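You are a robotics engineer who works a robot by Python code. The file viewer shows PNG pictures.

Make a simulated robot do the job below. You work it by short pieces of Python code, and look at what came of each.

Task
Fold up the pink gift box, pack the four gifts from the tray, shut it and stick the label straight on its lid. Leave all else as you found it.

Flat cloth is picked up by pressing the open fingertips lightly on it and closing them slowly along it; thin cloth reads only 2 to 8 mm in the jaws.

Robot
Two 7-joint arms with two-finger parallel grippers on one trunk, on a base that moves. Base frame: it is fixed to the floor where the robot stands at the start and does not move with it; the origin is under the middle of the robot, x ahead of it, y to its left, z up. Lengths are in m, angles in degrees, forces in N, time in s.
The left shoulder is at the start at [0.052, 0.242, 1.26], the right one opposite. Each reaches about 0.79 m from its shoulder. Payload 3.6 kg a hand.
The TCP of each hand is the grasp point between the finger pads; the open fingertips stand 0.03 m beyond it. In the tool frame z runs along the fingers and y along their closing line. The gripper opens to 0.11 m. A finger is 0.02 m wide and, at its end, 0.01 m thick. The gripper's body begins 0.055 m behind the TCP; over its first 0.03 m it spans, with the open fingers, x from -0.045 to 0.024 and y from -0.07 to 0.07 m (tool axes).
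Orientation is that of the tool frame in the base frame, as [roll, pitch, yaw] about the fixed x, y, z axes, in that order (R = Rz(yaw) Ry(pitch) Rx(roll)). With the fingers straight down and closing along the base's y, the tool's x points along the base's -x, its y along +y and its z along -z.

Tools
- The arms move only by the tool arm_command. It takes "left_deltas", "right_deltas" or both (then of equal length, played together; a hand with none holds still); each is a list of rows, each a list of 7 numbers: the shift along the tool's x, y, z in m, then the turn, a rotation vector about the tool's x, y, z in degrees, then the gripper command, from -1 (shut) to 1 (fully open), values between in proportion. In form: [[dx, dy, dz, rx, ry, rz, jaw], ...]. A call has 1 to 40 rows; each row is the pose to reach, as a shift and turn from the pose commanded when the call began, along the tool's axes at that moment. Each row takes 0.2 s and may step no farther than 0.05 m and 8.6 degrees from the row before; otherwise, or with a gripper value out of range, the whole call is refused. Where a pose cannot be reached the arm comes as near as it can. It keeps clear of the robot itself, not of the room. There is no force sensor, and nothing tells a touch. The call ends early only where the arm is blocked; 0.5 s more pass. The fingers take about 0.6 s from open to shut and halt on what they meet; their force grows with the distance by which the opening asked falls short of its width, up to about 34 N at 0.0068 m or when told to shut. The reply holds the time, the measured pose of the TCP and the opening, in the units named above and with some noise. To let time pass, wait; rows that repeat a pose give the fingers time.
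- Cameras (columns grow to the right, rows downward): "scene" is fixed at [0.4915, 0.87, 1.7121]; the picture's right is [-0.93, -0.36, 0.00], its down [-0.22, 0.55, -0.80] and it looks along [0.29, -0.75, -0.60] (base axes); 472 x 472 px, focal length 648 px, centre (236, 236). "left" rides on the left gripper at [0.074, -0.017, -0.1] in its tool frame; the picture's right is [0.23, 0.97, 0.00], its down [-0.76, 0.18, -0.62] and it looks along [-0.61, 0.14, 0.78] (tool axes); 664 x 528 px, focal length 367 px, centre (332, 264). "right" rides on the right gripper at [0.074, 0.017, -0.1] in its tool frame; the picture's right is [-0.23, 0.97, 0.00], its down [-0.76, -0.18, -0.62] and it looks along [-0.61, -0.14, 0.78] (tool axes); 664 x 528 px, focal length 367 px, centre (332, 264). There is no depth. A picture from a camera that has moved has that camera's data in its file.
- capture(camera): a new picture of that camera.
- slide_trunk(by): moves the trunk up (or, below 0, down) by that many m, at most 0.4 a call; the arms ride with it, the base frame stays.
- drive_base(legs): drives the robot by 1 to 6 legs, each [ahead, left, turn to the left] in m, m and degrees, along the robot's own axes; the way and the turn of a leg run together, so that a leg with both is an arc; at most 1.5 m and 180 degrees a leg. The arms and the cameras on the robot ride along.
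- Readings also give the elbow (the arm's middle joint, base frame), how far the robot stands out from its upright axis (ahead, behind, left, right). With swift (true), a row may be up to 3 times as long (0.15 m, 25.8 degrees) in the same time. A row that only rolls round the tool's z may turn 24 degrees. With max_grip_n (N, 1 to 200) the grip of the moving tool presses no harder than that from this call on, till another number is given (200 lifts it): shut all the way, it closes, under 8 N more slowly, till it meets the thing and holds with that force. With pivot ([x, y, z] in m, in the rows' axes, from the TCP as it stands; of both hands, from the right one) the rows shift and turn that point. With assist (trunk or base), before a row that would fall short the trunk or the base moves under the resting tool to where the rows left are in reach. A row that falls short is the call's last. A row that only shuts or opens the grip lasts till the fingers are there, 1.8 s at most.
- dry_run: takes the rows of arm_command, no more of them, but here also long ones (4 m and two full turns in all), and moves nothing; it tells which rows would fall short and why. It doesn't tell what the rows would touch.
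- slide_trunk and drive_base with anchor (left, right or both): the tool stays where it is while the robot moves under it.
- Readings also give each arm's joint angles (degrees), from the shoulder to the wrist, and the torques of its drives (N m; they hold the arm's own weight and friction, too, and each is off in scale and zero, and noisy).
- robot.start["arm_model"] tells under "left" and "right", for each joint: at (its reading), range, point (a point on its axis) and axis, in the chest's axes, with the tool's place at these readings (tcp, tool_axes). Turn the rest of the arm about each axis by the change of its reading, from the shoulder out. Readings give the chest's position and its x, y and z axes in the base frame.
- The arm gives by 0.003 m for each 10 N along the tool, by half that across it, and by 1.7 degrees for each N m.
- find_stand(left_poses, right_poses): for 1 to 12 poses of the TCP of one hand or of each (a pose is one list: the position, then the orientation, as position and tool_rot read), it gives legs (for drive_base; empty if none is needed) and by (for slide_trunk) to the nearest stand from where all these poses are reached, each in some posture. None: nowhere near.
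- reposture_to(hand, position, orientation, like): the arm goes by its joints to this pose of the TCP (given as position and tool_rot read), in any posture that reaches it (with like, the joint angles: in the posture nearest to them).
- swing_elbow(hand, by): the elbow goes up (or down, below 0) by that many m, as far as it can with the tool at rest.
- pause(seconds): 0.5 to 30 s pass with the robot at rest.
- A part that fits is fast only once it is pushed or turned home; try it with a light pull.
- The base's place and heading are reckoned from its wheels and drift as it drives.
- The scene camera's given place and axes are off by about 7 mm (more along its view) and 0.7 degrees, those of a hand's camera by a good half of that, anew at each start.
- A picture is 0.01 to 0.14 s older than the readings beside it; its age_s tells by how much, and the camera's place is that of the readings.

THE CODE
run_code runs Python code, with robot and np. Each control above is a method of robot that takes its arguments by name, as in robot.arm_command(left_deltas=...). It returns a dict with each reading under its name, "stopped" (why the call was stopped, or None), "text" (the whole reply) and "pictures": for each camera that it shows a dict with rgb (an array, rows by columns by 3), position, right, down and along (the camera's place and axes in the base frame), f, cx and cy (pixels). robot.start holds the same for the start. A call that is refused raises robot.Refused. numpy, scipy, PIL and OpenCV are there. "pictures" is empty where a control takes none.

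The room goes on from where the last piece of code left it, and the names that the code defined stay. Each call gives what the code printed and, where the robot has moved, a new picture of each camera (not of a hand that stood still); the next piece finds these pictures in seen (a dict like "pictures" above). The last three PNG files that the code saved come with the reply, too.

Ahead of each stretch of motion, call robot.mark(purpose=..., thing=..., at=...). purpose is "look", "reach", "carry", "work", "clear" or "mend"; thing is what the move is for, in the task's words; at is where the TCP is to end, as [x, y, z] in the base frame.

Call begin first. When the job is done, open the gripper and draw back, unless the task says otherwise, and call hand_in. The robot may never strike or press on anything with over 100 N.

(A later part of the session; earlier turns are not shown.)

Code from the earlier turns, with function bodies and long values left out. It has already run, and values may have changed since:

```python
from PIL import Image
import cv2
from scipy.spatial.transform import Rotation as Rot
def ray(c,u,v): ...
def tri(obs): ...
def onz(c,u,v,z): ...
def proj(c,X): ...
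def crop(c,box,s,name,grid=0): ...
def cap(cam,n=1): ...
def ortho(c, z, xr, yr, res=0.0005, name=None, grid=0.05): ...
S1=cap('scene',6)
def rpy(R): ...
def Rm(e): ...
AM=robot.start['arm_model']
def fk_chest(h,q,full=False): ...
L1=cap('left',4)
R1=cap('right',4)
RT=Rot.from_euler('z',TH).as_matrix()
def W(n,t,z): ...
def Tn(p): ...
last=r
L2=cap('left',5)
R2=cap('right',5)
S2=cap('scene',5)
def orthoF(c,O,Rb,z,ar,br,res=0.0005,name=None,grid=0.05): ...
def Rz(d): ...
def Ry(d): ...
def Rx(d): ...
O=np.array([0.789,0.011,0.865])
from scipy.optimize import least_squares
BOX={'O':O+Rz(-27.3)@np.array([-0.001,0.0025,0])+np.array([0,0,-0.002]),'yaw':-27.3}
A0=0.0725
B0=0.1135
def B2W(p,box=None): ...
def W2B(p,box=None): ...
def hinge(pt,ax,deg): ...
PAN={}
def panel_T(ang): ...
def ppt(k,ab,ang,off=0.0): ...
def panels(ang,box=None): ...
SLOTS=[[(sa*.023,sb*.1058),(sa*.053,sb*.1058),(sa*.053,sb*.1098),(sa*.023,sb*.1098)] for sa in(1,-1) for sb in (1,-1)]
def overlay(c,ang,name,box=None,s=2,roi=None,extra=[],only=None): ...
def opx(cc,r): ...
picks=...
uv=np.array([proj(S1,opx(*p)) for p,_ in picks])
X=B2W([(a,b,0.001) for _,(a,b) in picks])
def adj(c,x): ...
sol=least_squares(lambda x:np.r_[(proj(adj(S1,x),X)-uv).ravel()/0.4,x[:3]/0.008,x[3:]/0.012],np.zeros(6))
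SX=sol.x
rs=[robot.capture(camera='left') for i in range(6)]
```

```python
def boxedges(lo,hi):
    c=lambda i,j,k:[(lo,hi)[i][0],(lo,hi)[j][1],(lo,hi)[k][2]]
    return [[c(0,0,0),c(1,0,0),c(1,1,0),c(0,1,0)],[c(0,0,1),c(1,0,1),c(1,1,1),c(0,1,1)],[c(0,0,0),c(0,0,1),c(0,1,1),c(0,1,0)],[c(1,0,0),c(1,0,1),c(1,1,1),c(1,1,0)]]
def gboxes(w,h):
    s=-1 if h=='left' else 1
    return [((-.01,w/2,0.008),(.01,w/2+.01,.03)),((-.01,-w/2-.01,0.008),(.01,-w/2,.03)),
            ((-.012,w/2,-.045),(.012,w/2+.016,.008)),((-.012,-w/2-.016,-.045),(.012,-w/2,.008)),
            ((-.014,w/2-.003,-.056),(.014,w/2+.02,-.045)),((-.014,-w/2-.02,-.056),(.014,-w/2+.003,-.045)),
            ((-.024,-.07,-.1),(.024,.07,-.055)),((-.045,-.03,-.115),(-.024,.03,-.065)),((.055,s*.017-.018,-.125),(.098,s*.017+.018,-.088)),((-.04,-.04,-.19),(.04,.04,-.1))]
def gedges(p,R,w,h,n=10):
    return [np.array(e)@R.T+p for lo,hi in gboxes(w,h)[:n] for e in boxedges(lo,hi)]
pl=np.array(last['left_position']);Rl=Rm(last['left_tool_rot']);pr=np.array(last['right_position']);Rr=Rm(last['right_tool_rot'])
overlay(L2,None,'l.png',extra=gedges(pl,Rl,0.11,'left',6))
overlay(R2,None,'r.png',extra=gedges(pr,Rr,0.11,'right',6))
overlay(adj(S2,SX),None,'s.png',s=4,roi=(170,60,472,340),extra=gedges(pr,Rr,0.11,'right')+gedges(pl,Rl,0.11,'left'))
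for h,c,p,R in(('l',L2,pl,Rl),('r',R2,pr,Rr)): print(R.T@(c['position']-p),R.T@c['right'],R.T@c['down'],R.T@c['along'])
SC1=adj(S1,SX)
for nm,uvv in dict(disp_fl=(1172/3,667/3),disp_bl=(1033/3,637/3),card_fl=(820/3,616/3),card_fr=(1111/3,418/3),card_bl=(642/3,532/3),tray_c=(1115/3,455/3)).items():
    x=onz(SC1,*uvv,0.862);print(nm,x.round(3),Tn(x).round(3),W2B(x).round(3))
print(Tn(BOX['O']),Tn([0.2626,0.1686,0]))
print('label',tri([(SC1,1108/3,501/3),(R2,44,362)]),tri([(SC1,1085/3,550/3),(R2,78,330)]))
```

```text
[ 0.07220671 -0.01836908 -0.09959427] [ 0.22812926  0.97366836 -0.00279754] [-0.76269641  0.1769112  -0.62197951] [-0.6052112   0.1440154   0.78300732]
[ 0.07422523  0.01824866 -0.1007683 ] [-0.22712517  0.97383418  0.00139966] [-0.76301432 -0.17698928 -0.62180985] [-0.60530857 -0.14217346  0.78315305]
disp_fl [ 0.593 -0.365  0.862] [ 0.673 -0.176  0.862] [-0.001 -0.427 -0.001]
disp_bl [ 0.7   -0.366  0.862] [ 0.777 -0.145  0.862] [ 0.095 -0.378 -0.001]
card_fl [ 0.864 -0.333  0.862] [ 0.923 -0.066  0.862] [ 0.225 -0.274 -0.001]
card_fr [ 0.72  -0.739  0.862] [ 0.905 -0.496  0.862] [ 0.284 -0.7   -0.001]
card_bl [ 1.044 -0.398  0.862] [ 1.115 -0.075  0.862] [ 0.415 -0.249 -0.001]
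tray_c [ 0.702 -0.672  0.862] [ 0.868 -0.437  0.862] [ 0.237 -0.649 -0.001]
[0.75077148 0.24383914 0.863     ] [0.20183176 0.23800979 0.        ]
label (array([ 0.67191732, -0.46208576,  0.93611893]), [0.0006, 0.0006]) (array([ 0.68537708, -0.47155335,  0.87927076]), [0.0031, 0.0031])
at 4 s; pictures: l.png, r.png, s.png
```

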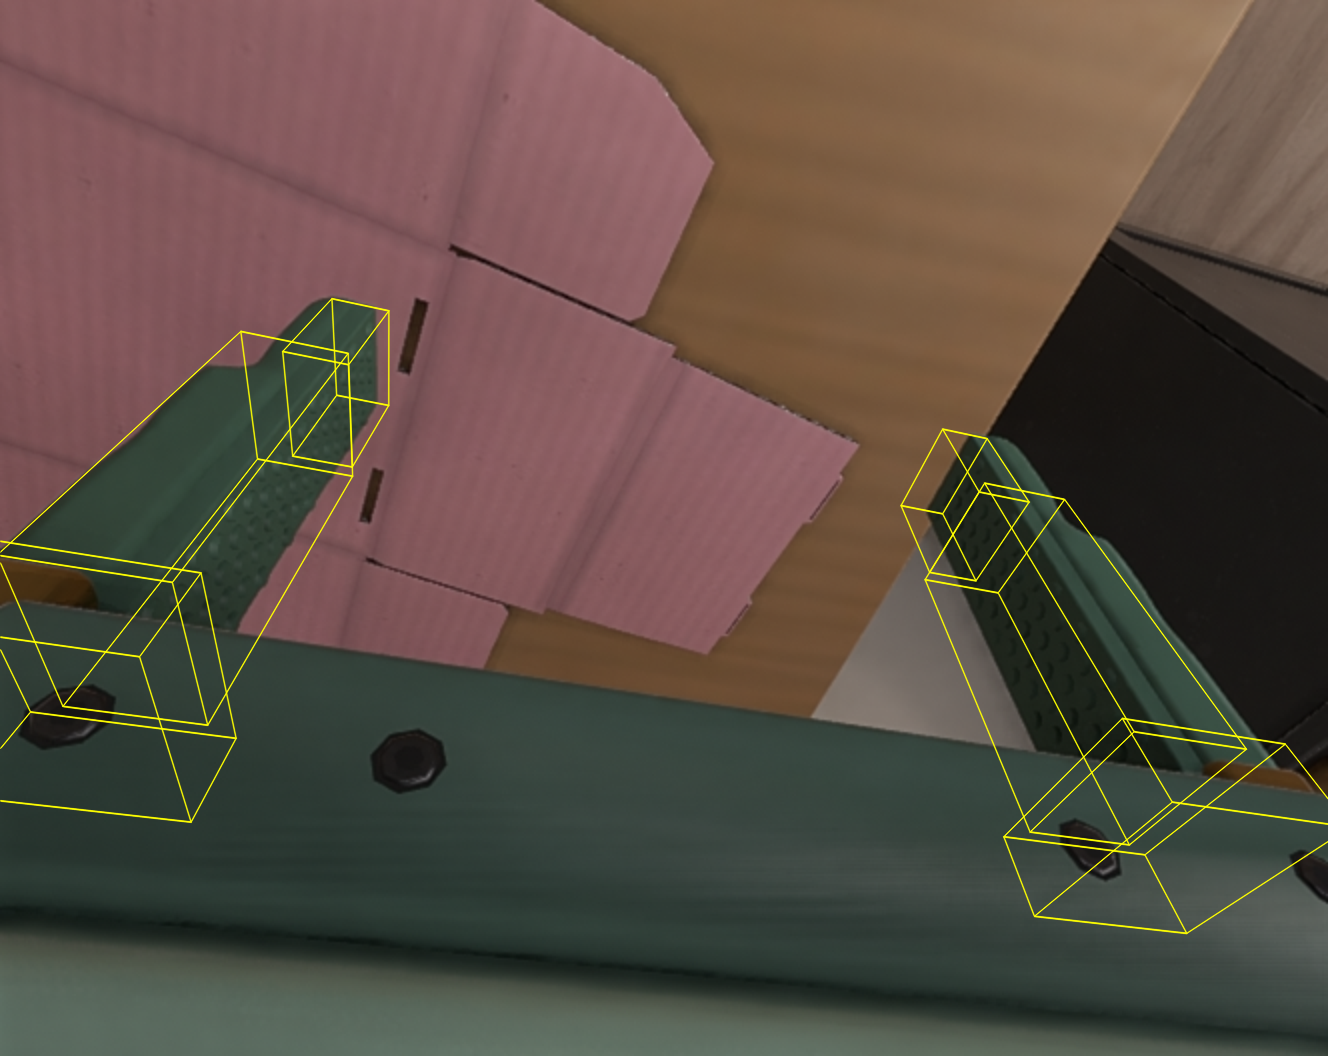

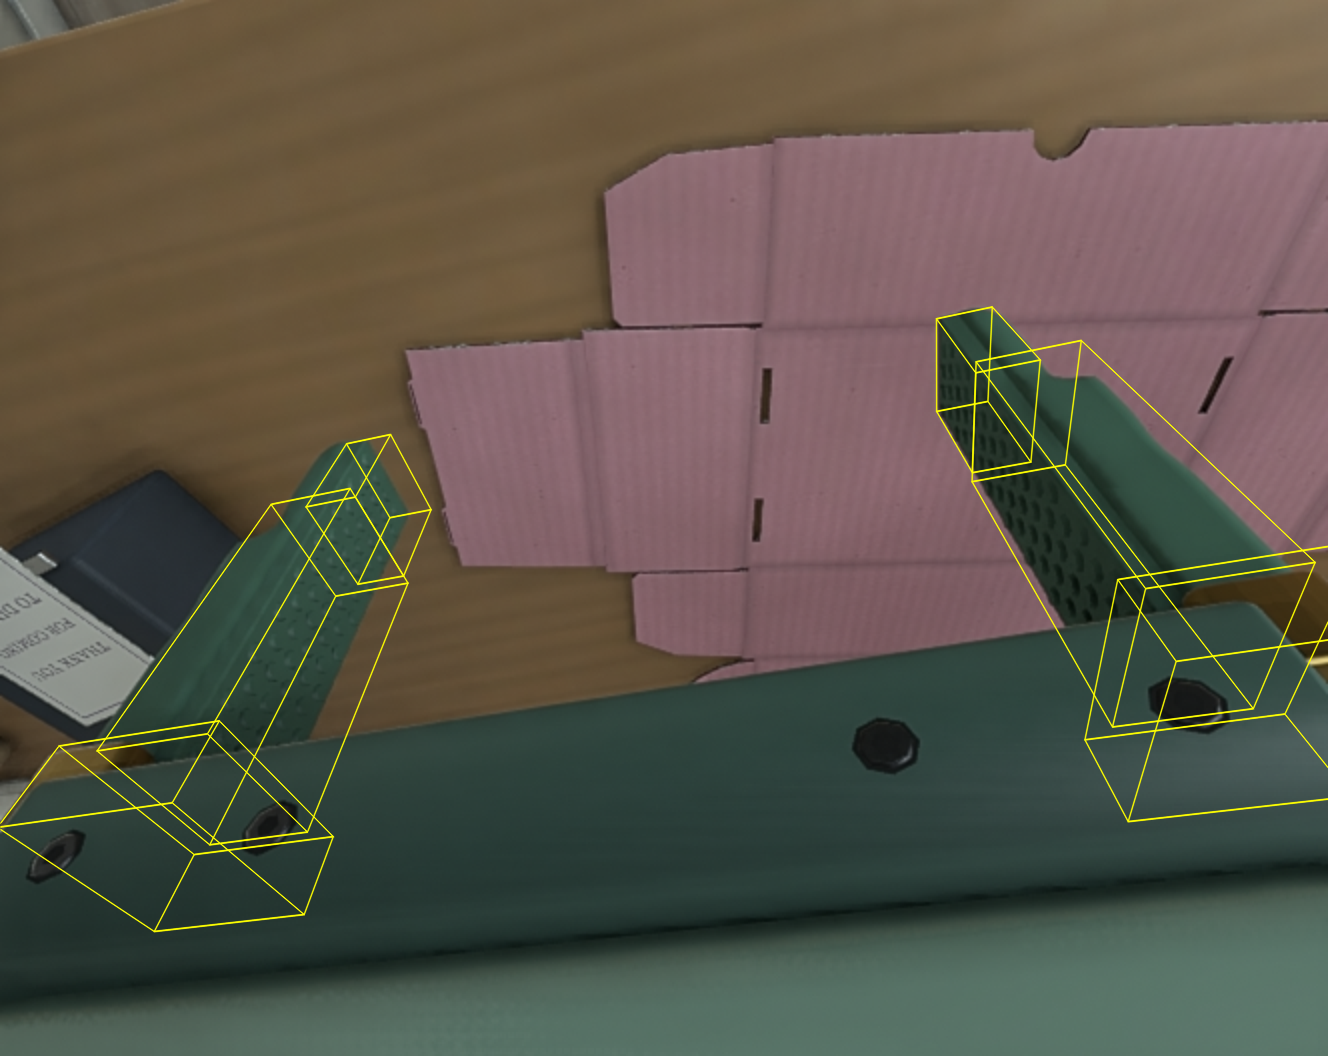

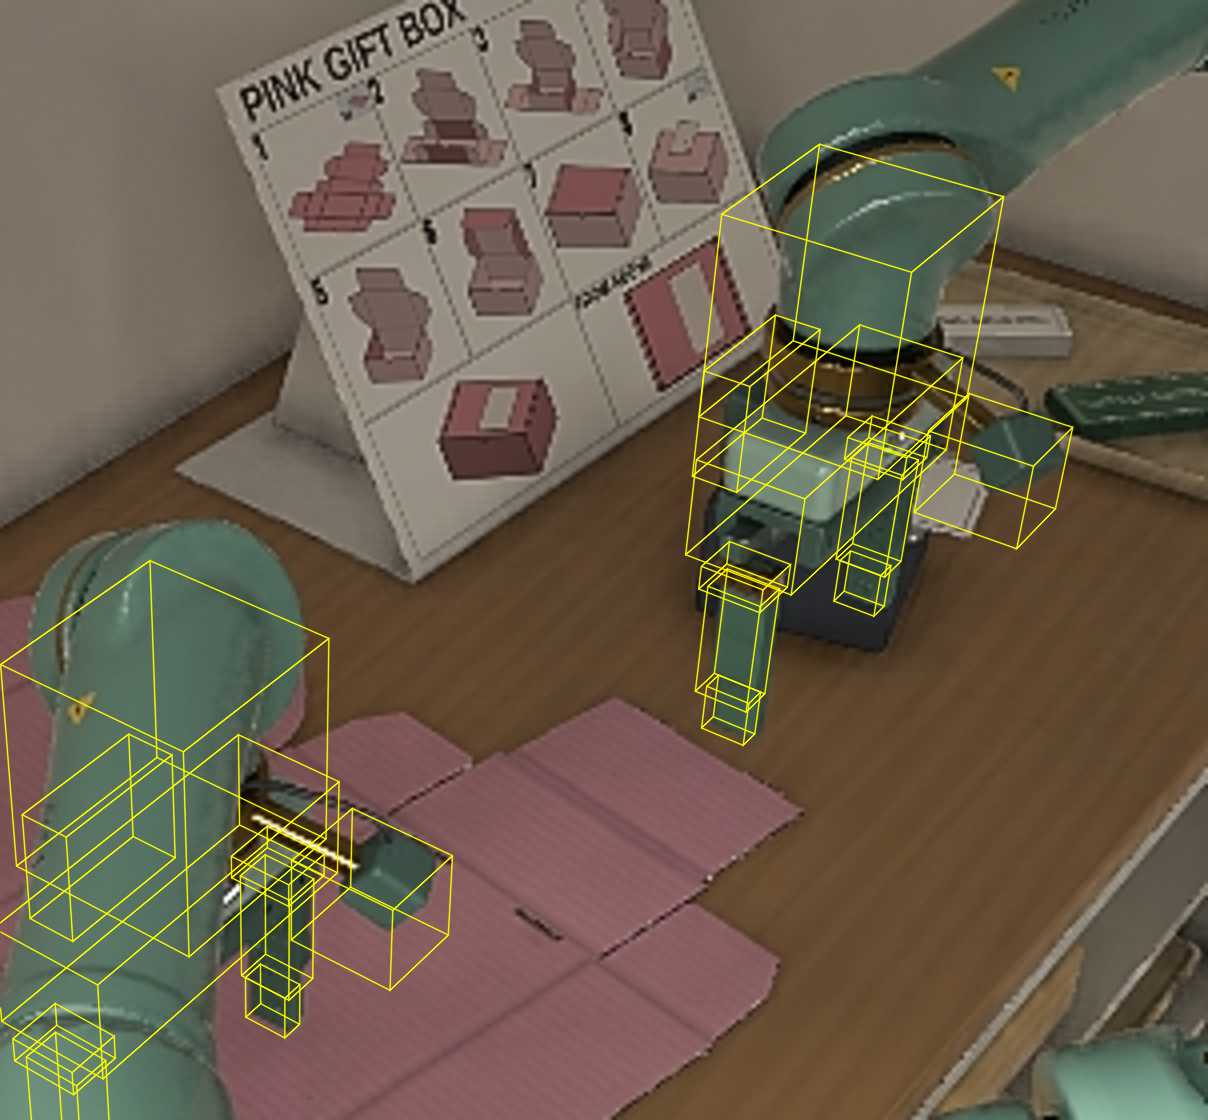

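```python
from scipy.interpolate import PchipInterpolator
from scipy.spatial.transform import Slerp
np.set_printoptions(precision=4,suppress=True,linewidth=160)
CMD={};LOG=[]
def orth(R): return Rot.from_matrix(R).as_matrix()
def meas(r,h): return np.array(r[h+'_position']),Rm(r[h+'_tool_rot']),r[h+'_opening']
def resync(r,hs=('left','right')):
    for h in hs:
        p,R,w=meas(r,h);CMD[h]=(p,R,CMD[h][2] if h in CMD else 0.11)
def tool(z,xh,box=None,frame='box'):
    z=np.array(z,float);z/=np.linalg.norm(z);x=np.array(xh,float);x-=z*(x@z);x/=np.linalg.norm(x)
    R=np.stack([x,np.cross(z,x),z],1)
    return Rz((box or BOX)['yaw'])@R if frame=='box' else (RT@R if frame=='table' else R)
def ang(R1,R2): return np.degrees(Rot.from_matrix(R1.T@R2).magnitude())
def curve(start,wps,v,wv,smooth=True):
    K=[start]+list(wps)
    K=[(np.array(k[0],float),k[1],k[2],(k[3] if len(k)>3 else v)) for k in K]
    d=[max(np.linalg.norm(K[i+1][0]-K[i][0])/K[i+1][3],ang(K[i][1],K[i+1][1])/wv,abs(K[i+1][2]-K[i][2])/0.03,1e-3) for i in range(len(K)-1)]
    s=np.r_[0,np.cumsum(d)];P_=np.array([k[0] for k in K]);Wd=np.array([k[2] for k in K])
    sl=Slerp(s,Rot.from_matrix([k[1] for k in K]))
    pc=PchipInterpolator(s,P_) if (smooth and len(K)>2) else (lambda t:np.array([np.interp(t,s,P_[:,i]) for i in range(3)]))
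    def f(u):
        t=min(max(u,0),1)*s[-1];return (np.array(pc(t)),sl(t).as_matrix(),float(np.interp(t,s,Wd)))
    return f,s[-1]
def rows_for(left=None,right=None,v=0.032,wv=7.0,n=None,smooth=True,ease=True,start=None):
    start=start or CMD
    fs={h:curve(start[h],w,v,wv,smooth) for h,w in(('left',left),('right',right)) if w}
    N=n or max(1,int(np.ceil(max(f[1] for f in fs.values())+(1 if ease else 0)-1e-6)))
    while True:
        st=np.ones(N)
        if ease and N>=3: st[0]=0.55;st[-1]=0.5
        u=np.cumsum(st)/st.sum();out={h:[f[0](x) for x in u] for h,f in fs.items()}
        ok=True
        for h in out:
            seq=[start[h]]+out[h]
            for a,b in zip(seq[:-1],seq[1:]):
                if np.linalg.norm(a[0]-b[0])>0.049 or ang(a[1],b[1])>8.4: ok=False
        if ok: return out
        N+=1
def todelta(ref,seq):
    p0,R0=ref[0],ref[1]
    return [[*map(float,R0.T@(p-p0)),*map(float,np.degrees(Rot.from_matrix(R0.T@R).as_rotvec())),float(np.clip(2*w/0.11-1,-1,1))] for p,R,w in seq]
def report(r,hs=('left','right')):
    for h in hs:
        p,R,w=meas(r,h);c=CMD[h]
        print(h,'box',W2B(p),'err(box)',(p-c[0])@Rz(BOX['yaw'])*1000//0.1/10,'rot %.1f'%ang(R,c[1]),'w %.4f'%w,'q',r[h+'_joint angles'],'tq',r[h+'_joint torques'])
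def play(out,quiet=False,**kw):
    global last
    N=len(next(iter(out.values())));i=0
    while i<N:
        j=min(N,i+40)
        while j>i+1 and any(ang(CMD[h][1],k[1])>170 for h in out for k in out[h][i:j]): j-=1
        args={h+'_deltas':todelta(CMD[h],out[h][i:j]) for h in out}
        r=robot.arm_command(**args,**kw);last=r;LOG.append(r)
        if r['stopped']:
            print('STOPPED',r['stopped']);print(r['text'])
            for h in out: CMD[h]=(CMD[h][0],CMD[h][1],out[h][j-1][2])
            resync(r,tuple(out));return r
        for h in out: CMD[h]=out[h][j-1]
        i=j
    if not quiet:
        print('t',r['time_s'],'rows',N);report(r)
        if 'short' in r['text']: print(r['text'])
    return r
def go(left=None,right=None,v=0.032,wv=7.0,n=None,smooth=True,ease=True,hold=0,quiet=False,**kw):
    out=rows_for(left,right,v,wv,n,smooth,ease)
    for h in out: out[h]+= [out[h][-1]]*hold
    return play(out,quiet,**kw)
def dry(left=None,right=None):
    args={}
    for h,w in(('left',left),('right',right)):
        if w: args[h+'_deltas']=todelta(CMD[h],[k[:3] for k in w])
    if len(args)==2:
        m=max(len(a) for a in args.values())
        for k in args: args[k]+= [args[k][-1]]*(m-len(args[k]))
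    t=robot.dry_run(**args)['text'];print(t);return t
def mark(purpose,thing,p): robot.mark(purpose=purpose,thing=thing,at=[round(float(x),3) for x in p])
mark('reach','pink gift box',pr+np.array([0,0,-0.1]))
r=robot.slide_trunk(by=-0.1,anchor='left');last=r;print(r['text']);resync(r)
```

```text
time_s: 6.0
left_position: [0.7734, 0.22, 1.0131]
left_tool_rot: [-179.9, 0.1, 164.2]
left_opening: 0.1099
left_joint angles: [94.4, 41.7, -75.0, 106.6, 134.9, -127.7, 109.9]
left_joint torques: [14.79, -0.21, 6.79, -0.29, -0.1, 0.23, -0.2]
left_elbow: [0.6937, 0.4927, 1.1437]
right_position: [0.599, -0.062, 0.9819]
right_tool_rot: [180.0, 0.0, 164.2]
right_opening: 0.1099
right_joint angles: [113.8, 38.3, -102.9, 125.4, -112.6, 96.3, -123.9]
right_joint torques: [12.58, -1.57, 5.61, -1.12, -0.02, -0.02, 0.15]
right_elbow: [0.472, -0.316, 1.2174]
trunk travel left (down, up): [-0.275, 0.488]
robot x, y, heading: [0.2624, 0.1685, -15.9]
stands out: [0.536, 0.326, 0.498, 0.48]
chest position: [0.3194, 0.1524, 1.1625]
chest axes: [[0.9484, -0.2677, -0.1701], [0.2717, 0.9624, 0.0], [0.1637, -0.0462, 0.9854]]
at 6 s; pictures: scene, right
```

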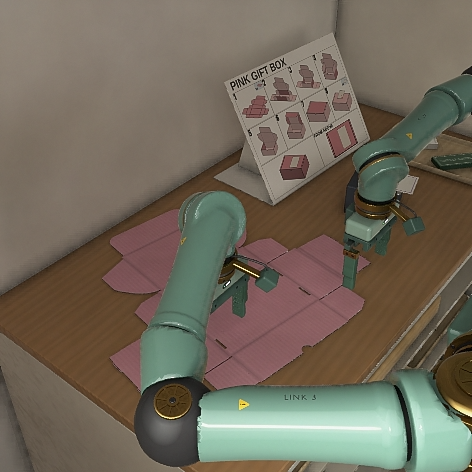

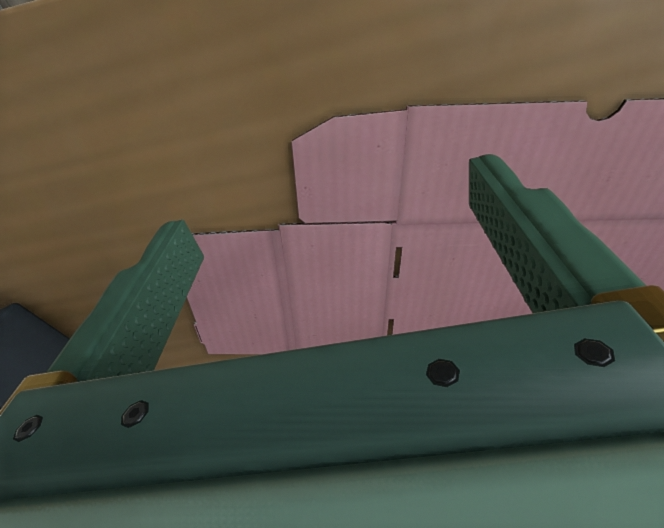

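```python
def cap(cam,n=3):
    cs=[robot.capture(camera=cam)['pictures'][cam] for i in range(n)]
    c=dict(cs[-1]);c['rgb']=np.mean([k['rgb'].astype(float) for k in cs],0).round().astype(np.uint8)
    for k in('position','right','down','along'): c[k]=np.mean([q[k] for q in cs],0)
    c['name']=cam;c['tcp']={h:meas(last,h) for h in('left','right')}
    return c
R3=cap('right',6);L3=cap('left',6)
ZT=0.862
def ik(h,p,R,q0,chest=None,it=60):
    cp,C=chest or (np.array(last['chest position']),orth(np.array(last['chest axes']).T))
    pc=C.T@(p-cp);Rc=C.T@R;q=np.array(q0,float);rg=np.array(AM[h]['range'])
    for i in range(it):
        pos,Rt,pts,axs=fk_chest(h,q,True)
        e=np.r_[pc-pos,0.2*Rot.from_matrix(Rc@orth(Rt).T).as_rotvec()]
        J=np.vstack([np.cross(axs,pos-pts).T,0.2*axs.T])
        Jp=J.T@np.linalg.inv(J@J.T+1e-4*np.eye(6))
        u=(q-rg.mean(1))/(rg[:,1]-rg[:,0])*2
        dq=Jp@e+(np.eye(7)-Jp@J)@(-0.02*u**7)*(i<6)
        dq*=min(1,0.15/np.abs(dq).max())
        q=np.clip(q+np.degrees(dq),rg[:,0],rg[:,1])
        if np.linalg.norm(e)<2e-4 and i>6:break
    return q,np.linalg.norm(e),cp+C@pts[3],cp+C@pts[5]
def ikpath(h,wps,every=3,start=None,q0=None):
    seq=rows_for(**{h:wps},start=start)[h];q=q0 if q0 is not None else last[h+'_joint angles']
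    for i,(p,R,w) in enumerate(seq):
        q,e,el,wr=ik(h,p,R,q)
        if i%every==0 or i==len(seq)-1: print(i,q.round(0),'e%.3f'%e,'elbow',Tn(el).round(2),'wrist',Tn(wr).round(2))
    return q
def gboxes(w,h):
    s=-1 if h=='left' else 1
    return [((-.01,w/2,0.005),(.01,w/2+.01,.03)),((-.01,-w/2-.01,0.005),(.01,-w/2,.03)),
            ((-.011,w/2,-.045),(.011,w/2+.016,.005)),((-.011,-w/2-.016,-.045),(.011,-w/2,.005)),
            ((-.014,w/2-.002,-.056),(.014,w/2+.02,-.043)),((-.014,-w/2-.02,-.056),(.014,-w/2+.002,-.043)),
            ((-.024,-.07,-.1),(.024,.07,-.055)),((-.045,-.03,-.115),(-.024,.03,-.065)),((.06,s*.019-.018,-.13),(.102,s*.019+.018,-.09)),((-.04,-.04,-.16),(.04,.04,-.1)),((.03,s*.015-.012,-.14),(.07,s*.015+.012,-.105)),((-.052,-.052,-.245),(.052,.052,-.16))]
GN=['tip+','tip-','fin+','fin-','car+','car-','body','motor','cam','flange','bracket','wrist']
from matplotlib.path import Path as MP
```

```text
Traceback (most recent call last):
  File "code13", line 37, in <module>
    from matplotlib.path import Path as MP
ModuleNotFoundError: No module named 'matplotlib'
at 6 s; pictures: none, as the robot has not moved
```

```python
PS={}
for k,(par,pt,ax,poly) in PAN.items():
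    poly=np.array(poly);pts=[]
    for i in range(len(poly)):
        a,b=poly[i],poly[(i+1)%len(poly)];n=int(np.linalg.norm(b-a)/0.002)+1
        pts+=[a+(b-a)*j/n for j in range(n)]
    for x in np.arange(poly[:,0].min(),poly[:,0].max(),0.004):
        for y in np.arange(poly[:,1].min(),poly[:,1].max(),0.004):
            if cv2.pointPolygonTest((poly*1000).astype(np.float32),(x*1000,y*1000),False)>0: pts.append(np.array([x,y]))
    PS[k]=np.c_[np.array(pts),np.zeros(len(pts)),np.ones(len(pts))]
def gpts(p,R,w,h):
    out=[]
    for lo,hi in gboxes(w,h):
        g=np.stack(np.meshgrid(*[np.linspace(lo[i],hi[i],max(2,int((hi[i]-lo[i])/0.012)+2)) for i in range(3)]),-1).reshape(-1,3)
        out.append(g)
    g=out[9];out[9]=g[np.hypot(g[:,0],g[:,1])<0.043]
    g=out[11];out[11]=g[np.linalg.norm(g-[0,0,-0.19],axis=1)<0.062]
    return [g@R.T+p for g in out]
def sd(X,p,R,w,h):
    Y=(X-p)@R;o=[]
    for i,(lo,hi) in enumerate(gboxes(w,h)):
        lo=np.array(lo);hi=np.array(hi);q=np.abs(Y-(lo+hi)/2)-(hi-lo)/2
        if i==9: q=np.c_[np.hypot(Y[:,0],Y[:,1])-0.042,q[:,2]]
        d=np.linalg.norm(np.maximum(q,0),axis=1)+np.minimum(q.max(1),0)
        if i==11: d=np.linalg.norm(Y-[0,0,-0.19],axis=1)-0.058
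        o.append(d.min())
    return o
def check(h,pose,angs,box=None,other=None,thr=0.008,skip=()):
    p,R,w=pose[:3];T=panel_T(angs);msg=[]
    for k in PAN:
        if k in skip: continue
        d=sd(B2W((PS[k]@T[k].T)[:,:3],box),p,R,w,h)
        msg+=['%s/%s %.0f'%(GN[i],k,x*1000) for i,x in enumerate(d) if x<thr]
    G=gpts(p,R,w,h)
    msg+=['%s/table %.0f'%(GN[i],(g[:,2].min()-ZT)*1000) for i,g in enumerate(G) if g[:,2].min()-ZT<thr]
    if other is not None:
        d=sd(np.vstack(G),*other[:3],'right' if h=='left' else 'left');i=int(np.argmin(d))
        if d[i]<0.04: msg.append('OTHER %s %.0f'%(GN[i],d[i]*1000))
    return ', '.join(msg)
def tippose(pt,R,w,loc=(0,0,0.03),box=None):
    # pose whose tool-frame point loc lies at box-frame point pt
    return (B2W(pt,box)-R@np.array(loc,float),R,w)
def earpose(k,angs,gam,reach,hgt,w,box=None,noff=0.0,tilt=0.0):
    # fork on ear k: fingertip centre 'reach' from the ear's hinge, 'hgt' from the wall's hinge
    T=panel_T(angs)[k];sa=1 if k[1]=='K' else -1;sb=1 if k[2]=='L' else -1
    u=T[:3,:3]@np.array([0,sb,0.]);m=T[:3,:3]@np.array([sa,0,0.]);n=T[:3,2]
    g=np.radians(gam);t=np.radians(tilt);u2=u*np.cos(t)+n*np.sin(t)
    R=tool(-(np.cos(g)*u2+np.sin(g)*m),-np.sin(g)*u2+np.cos(g)*m,box)
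    return tippose(ppt(k,(sa*(A0+hgt),sb*(0.111+reach)),angs,noff),R,w,box=box)
BN={'O':W(0.700,0.262,BOX['O'][2]),'yaw':-17.0}
def holdpose(pt,tilt,yaw,w,box=None,dz=0.0):
    t=np.radians(tilt);R=Rz(yaw)@tool((np.sin(t),0,-np.cos(t)),(-1,0,0),box)
    return tippose((pt[0],pt[1],0.001+dz),R,w,loc=(0.01,0,0.03),box=box)
HR0=holdpose((-0.03,-0.02),35,10,0.09);HR1=holdpose((-0.03,-0.02),35,10,0.09,BN)
ikpath('right',[HR0,HR1])
seq=[({'eKL':35},0),({'K':20,'eKL':35},5),({'K':45,'eKL':28},15),({'K':70,'eKL':15},25),({'K':90,'eKL':3},30),({'K':110},32),({'K':125},35)]
LP=[earpose('eKL',a,g,0.033,0.052,0.004,BN) for a,g in seq]
for (a,g),P_ in zip(seq,LP): print(a,check('left',P_,a,BN,HR1,skip=('eKL',)),'|',check('right',HR1,a,BN,skip=('base',)))
Rv=tool((0,-np.sin(np.radians(5)),-np.cos(np.radians(5))),(1,0,0),BN)
E0=tippose((0.11,0.181,0.0),Rv,0.08,loc=(0,0.04*np.sign(Rv[1,1]),0.03),box=BN)
mid=(CMD['left'][0]*0.5+E0[0]*0.5+[0,0,0.05],Rz(-90)@CMD['left'][1],0.1)
ikpath('left',[mid,E0]+LP)
```

```text
0 [ 112.   35. -104.  121. -115.   94. -124.] e0.000 elbow [ 0.56 -0.15  1.21] wrist [0.61 0.13 1.16]
3 [ 106.   22. -109.  107. -132.   85. -115.] e0.000 elbow [ 0.59 -0.09  1.19] wrist [0.64 0.18 1.1 ]
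6 [ 105.   13. -115.  106. -150.   85.  -98.] e0.000 elbow [ 0.6  -0.04  1.18] wrist [0.61 0.22 1.06]
9 [ 107.   11. -119.  116. -157.   84.  -93.] e0.000 elbow [ 0.6  -0.03  1.19] wrist [0.55 0.22 1.05]
{'eKL': 35}  | tip+/table 2, tip-/table 2
{'K': 20, 'eKL': 35}  | tip+/table 2, tip-/table 2
{'K': 45, 'eKL': 28}  | tip+/table 2, tip-/table 2
{'K': 70, 'eKL': 15}  | tip+/table 2, tip-/table 2
{'K': 90, 'eKL': 3}  | tip+/table 2, tip-/table 2
{'K': 110}  | tip+/table 2, tip-/table 2
{'K': 125}  | tip+/table 2, tip-/table 2
0 [  94.   42.  -75.  106.  135. -128.  106.] e0.000 elbow [0.52 0.67 1.14] wrist [0.68 0.44 1.2 ]
3 [  92.   39.  -72.  102.  134. -131.   85.] e0.000 elbow [0.53 0.66 1.13] wrist [0.69 0.43 1.2 ]
6 [  90.   36.  -69.   97.  134. -134.   63.] e0.000 elbow [0.54 0.65 1.12] wrist [0.71 0.43 1.2 ]
9 [  88.   33.  -66.   93.  133. -137.   42.] e0.000 elbow [0.54 0.64 1.12] wrist [0.73 0.43 1.2 ]
12 [  87.   30.  -63.   88.  131. -140.   20.] e0.000 elbow [0.55 0.62 1.11] wrist [0.74 0.42 1.2 ]
15 [  83.   27.  -59.   84.  126. -141.   -4.] e0.000 elbow [0.55 0.61 1.09] wrist [0.76 0.42 1.18]
18 [  76.   22.  -52.   79.  117. -140.  -31.] e0.000 elbow [0.55 0.58 1.06] wrist [0.77 0.42 1.15]
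21 [  72.   18.  -47.   72.  105. -136.  -62.] e0.000 elbow [0.55 0.56 1.03] wrist [0.79 0.42 1.11]
24 [  70.   14.  -44.   65.   98. -131.  -91.] e0.000 elbow [0.55 0.55 1.03] wrist [0.8  0.42 1.09]
27 [  69.   15.  -38.   61.   99. -123. -111.] e0.000 elbow [0.55 0.55 1.02] wrist [0.82 0.46 1.08]
30 [  65.   17.  -27.   54.  108. -116. -126.] e0.000 elbow [0.54 0.56 1.01] wrist [0.82 0.53 1.05]
33 [  63.   17.  -18.   47.  117. -114. -140.] e0.000 elbow [0.53 0.57 1.  ] wrist [0.82 0.58 1.01]
36 [  54.   19.  -12.   66.  114. -111. -152.] e0.000 elbow [0.5  0.58 0.96] wrist [0.78 0.58 1.02]
39 [  50.   17.   -6.   71.  116. -115. -169.] e0.000 elbow [0.49 0.58 0.95] wrist [0.77 0.59 1.02]
42 [  52.   -1.   22.   71.  116. -154. -172.] e0.000 elbow [0.51 0.49 0.95] wrist [0.77 0.6  1.02]
45 [  53.   -2.   25.   72.  127. -164. -172.] e0.041 elbow [0.51 0.49 0.95] wrist [0.76 0.6  1.02]
48 [  48.   -6.   27.   84.  132. -164. -172.] e0.102 elbow [0.49 0.47 0.93] wrist [0.73 0.6  1.03]
51 [  43.  -11.   33.   95.  136. -164. -172.] e0.158 elbow [0.47 0.44 0.91] wrist [0.69 0.6  1.02]
at 6 s; pictures: none, as the robot has not moved
```

```python
def earpose(k,angs,gam,reach,hgt,w,box=None,noff=0.0,tilt=0.0,flip=-1):
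    T=panel_T(angs)[k];sa=1 if k[1]=='K' else -1;sb=1 if k[2]=='L' else -1
    u=T[:3,:3]@np.array([0,sb,0.]);m=T[:3,:3]@np.array([sa,0,0.]);n=T[:3,2]
    g=np.radians(gam);t=np.radians(tilt);u2=u*np.cos(t)+n*np.sin(t)
    R=tool(-(np.cos(g)*u2+np.sin(g)*m),flip*(-np.sin(g)*u2+np.cos(g)*m),box)
    return tippose(ppt(k,(sa*(A0+hgt),sb*(0.111+reach)),angs,noff),R,w,box=box)
seq=[({'eKL':38},0),({'K':20,'eKL':38},8),({'K':45,'eKL':30},20),({'K':70,'eKL':15},32),({'K':90,'eKL':3},38),({'K':110},40),({'K':125},42)]
LP=[earpose('eKL',a,g,0.033,0.046,0.004,BN) for a,g in seq]
for (a,g),P_ in zip(seq,LP): print(a,check('left',P_,a,BN,HR1,skip=('eKL',),thr=0.02))
Rv=tool((0,-np.sin(np.radians(5)),-np.cos(np.radians(5))),(-1,0,0),BN)
E0=tippose((0.11,0.181,0.0),Rv,0.08,loc=(0,0.04*np.sign(Rv[1,1]),0.03),box=BN)
ikpath('left',[E0]+LP)
dry(left=[E0]+LP);dry(right=[HR0,HR1])
crop(R3,(190,90,430,370),5,'r.png',20)
overlay(R3,{},'r2.png')
```

```text
{'eKL': 38} tip+/table 12, body/table 18
{'K': 20, 'eKL': 38} 
{'K': 45, 'eKL': 30} 
{'K': 70, 'eKL': 15} 
{'K': 90, 'eKL': 3} motor/dL 19
{'K': 110} motor/dL 16
{'K': 125} motor/dL 12
0 [  92.   40.  -74.  102.  131. -126.  106.] e0.000 elbow [0.53 0.66 1.13] wrist [0.69 0.43 1.19]
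3 [  81.   26.  -68.   75.  113. -119.   85.] e0.000 elbow [0.55 0.6  1.08] wrist [0.78 0.42 1.11]
6 [  79.   21.  -63.   62.  108. -111.   70.] e0.000 elbow [0.56 0.58 1.06] wrist [0.81 0.44 1.08]
9 [  73.   25.  -52.   58.  116. -103.   55.] e0.000 elbow [0.54 0.6  1.04] wrist [0.82 0.51 1.06]
12 [  68.   25.  -41.   50.  128. -102.   41.] e0.000 elbow [0.53 0.6  1.02] wrist [0.82 0.57 1.02]
15 [ 61.  29. -36.  65. 124. -97.  28.] e0.000 elbow [0.51 0.62 1.  ] wrist [0.79 0.57 1.03]
18 [ 57.  30. -30.  70. 124. -99.  10.] e0.000 elbow [0.49 0.63 0.99] wrist [0.77 0.58 1.03]
21 [  56.   29.  -27.   70.  126. -105.   -8.] e0.000 elbow [0.49 0.62 0.98] wrist [0.77 0.58 1.03]
24 [  54.   28.  -25.   73.  124. -109.  -24.] e0.000 elbow [0.49 0.62 0.98] wrist [0.77 0.58 1.04]
27 [  47.   28.  -19.   85.  116. -105.  -39.] e0.000 elbow [0.46 0.63 0.95] wrist [0.73 0.58 1.04]
30 [ 33.  27. -10. 101. 102. -94. -56.] e0.000 elbow [0.41 0.62 0.91] wrist [0.67 0.57 1.03]
31 [ 31.  26.  -8. 103.  99. -92. -59.] e0.000 elbow [0.4  0.62 0.91] wrist [0.66 0.57 1.02]
every row is in reach
every row is in reach
at 6 s; pictures: scene, r.png, r2.png
```

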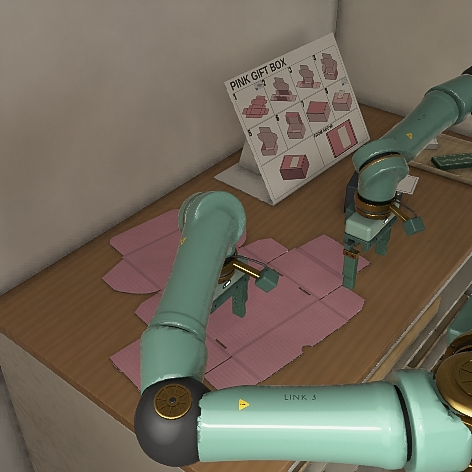

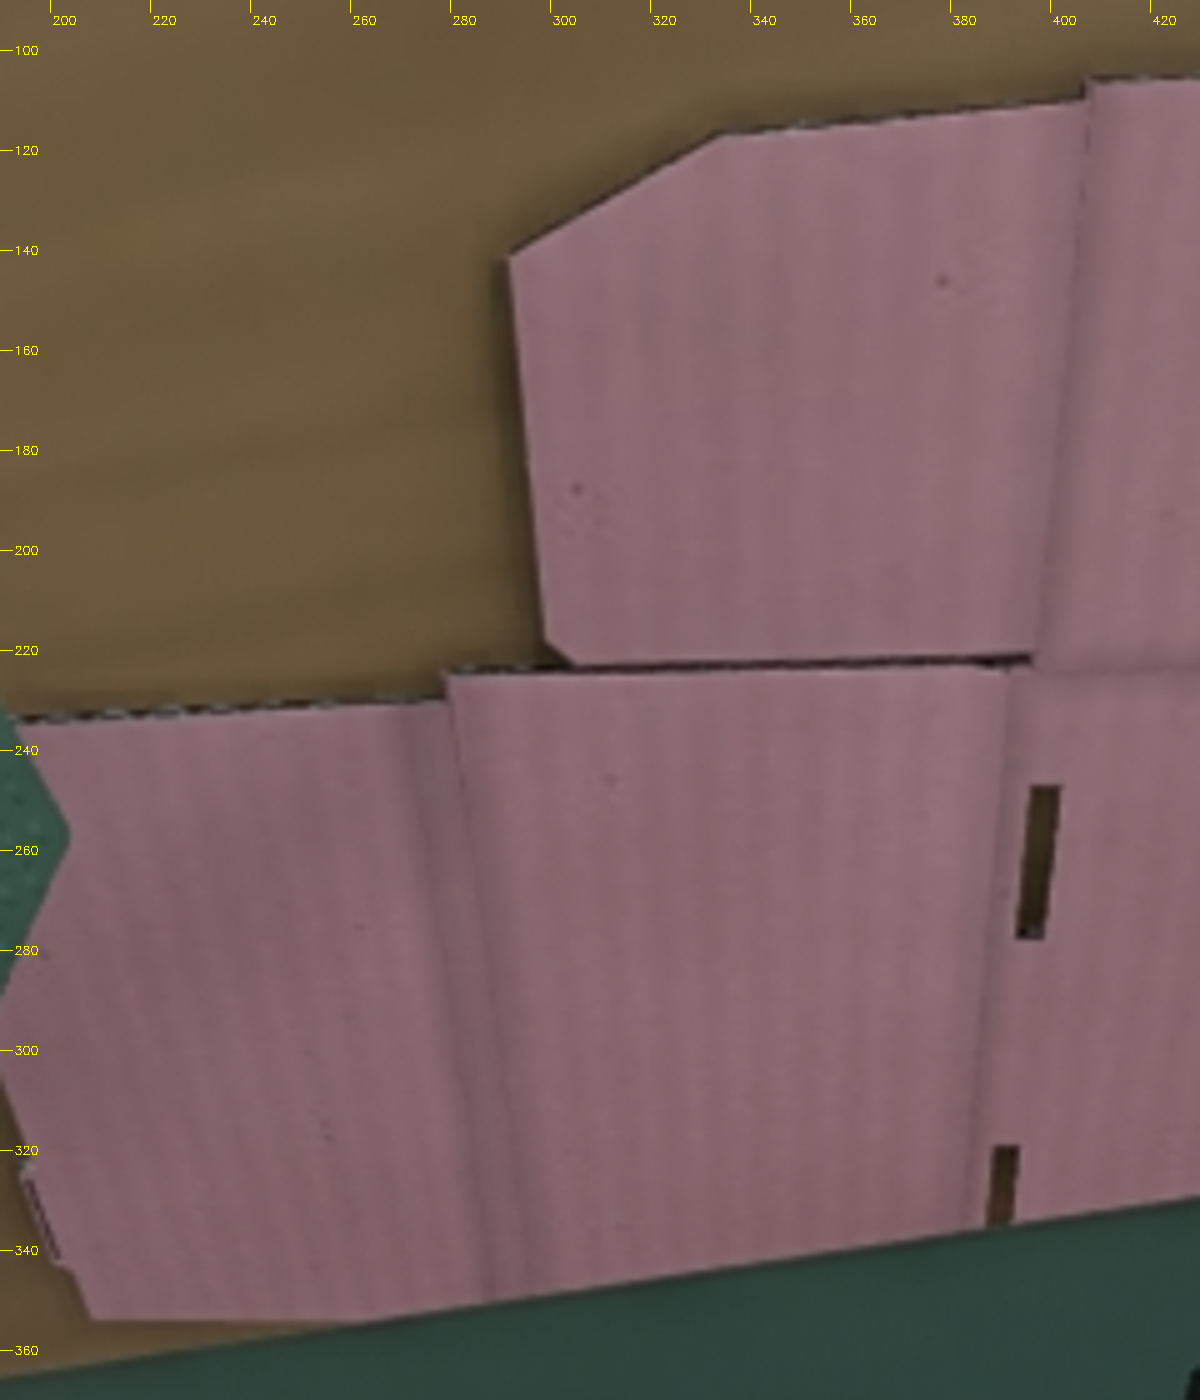

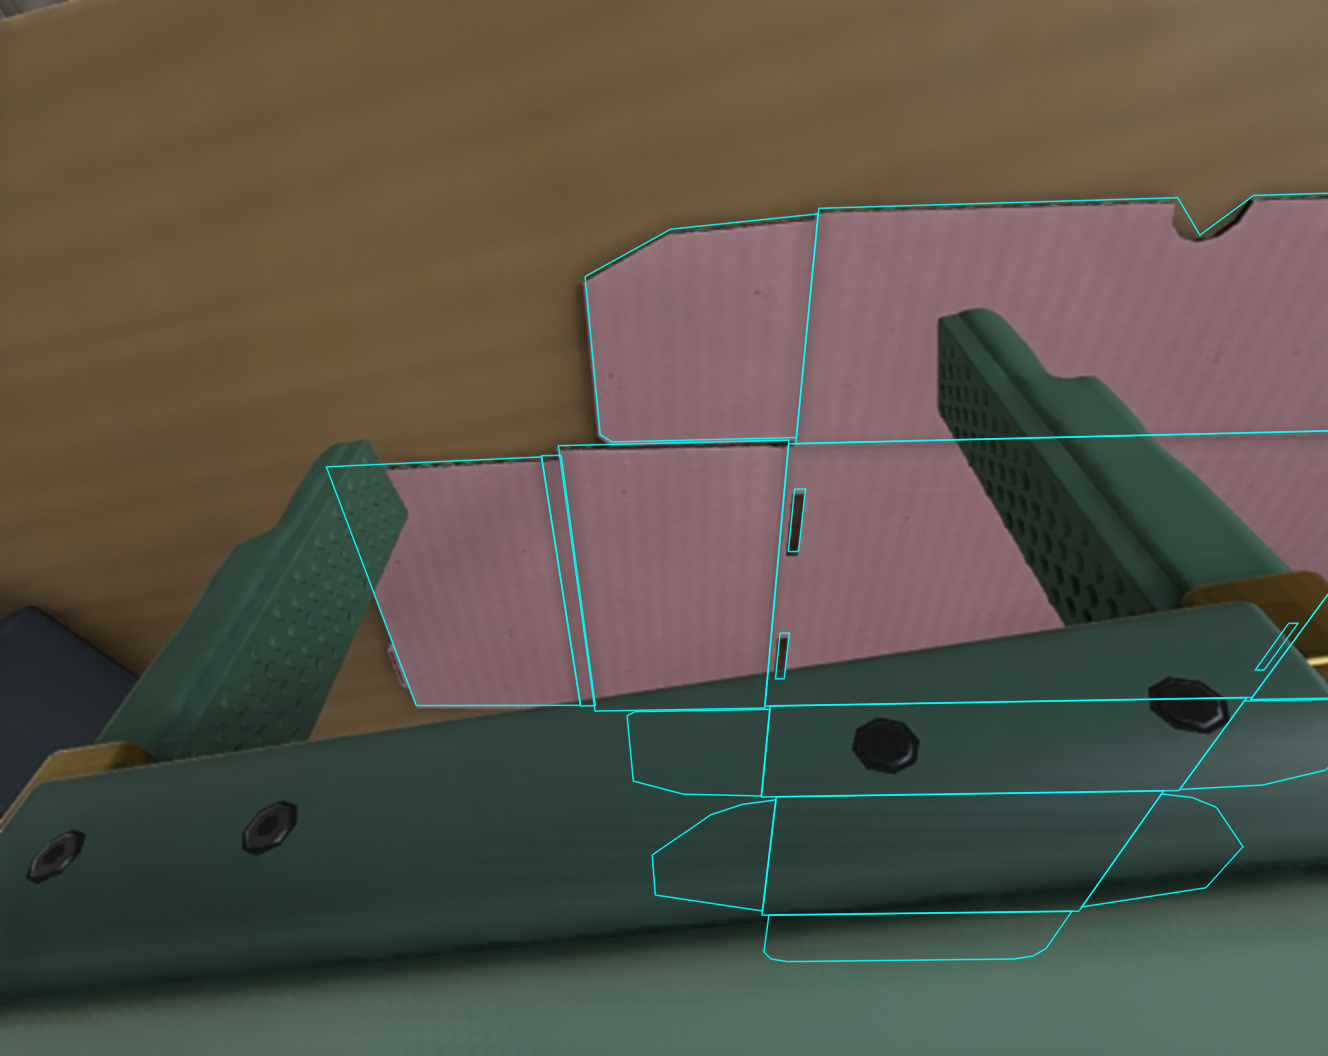

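```python
def up(P_,dz,w=None): return (P_[0]+np.array([0,0,dz]),P_[1],P_[2] if w is None else w)
WL=0.07
E0=tippose((0.11,0.184,0.0),Rv,WL,loc=(0,WL/2,0.03),box=BN)
mark('reach','pink gift box',HR0[0])
midr=((CMD['right'][0]+HR0[0])/2+[0,0,0.015],Slerp([0,1],Rot.from_matrix([CMD['right'][1],HR0[1]]))(0.55).as_matrix(),0.1)
r=go(left=[up(E0,0.03)],right=[midr,up(HR0,0.007)])
R4=cap('right',5);L4=cap('left',5)
overlay(R4,{},'r.png',extra=gedges(*meas(r,'right'),'right',2));overlay(L4,{},'l.png',extra=gedges(*meas(r,'left'),'left',2))
```

```text
t 8.6 rows 7
left box [0.0301 0.1786 0.0606] err(box) [ 2.1  0.8 -2.4] rot 0.2 w 0.0702 q [82.5, 21.1, -64.7, 63.5, 111.1, -118.4, 76.4] tq [20.26, -0.35, 5.23, 2.79, 0.13, 0.18, -0.14]
right box [-0.0375 -0.0237  0.0364] err(box) [ 1.3 -2.2 -2. ] rot 0.4 w 0.0896 q [104.8, 12.5, -114.6, 107.1, -154.1, 87.4, -97.3] tq [15.16, -0.74, 6.03, -0.65, -0.4, -0.03, 0.1]
at 9 s; pictures: scene, right, left, r.png, l.png
```

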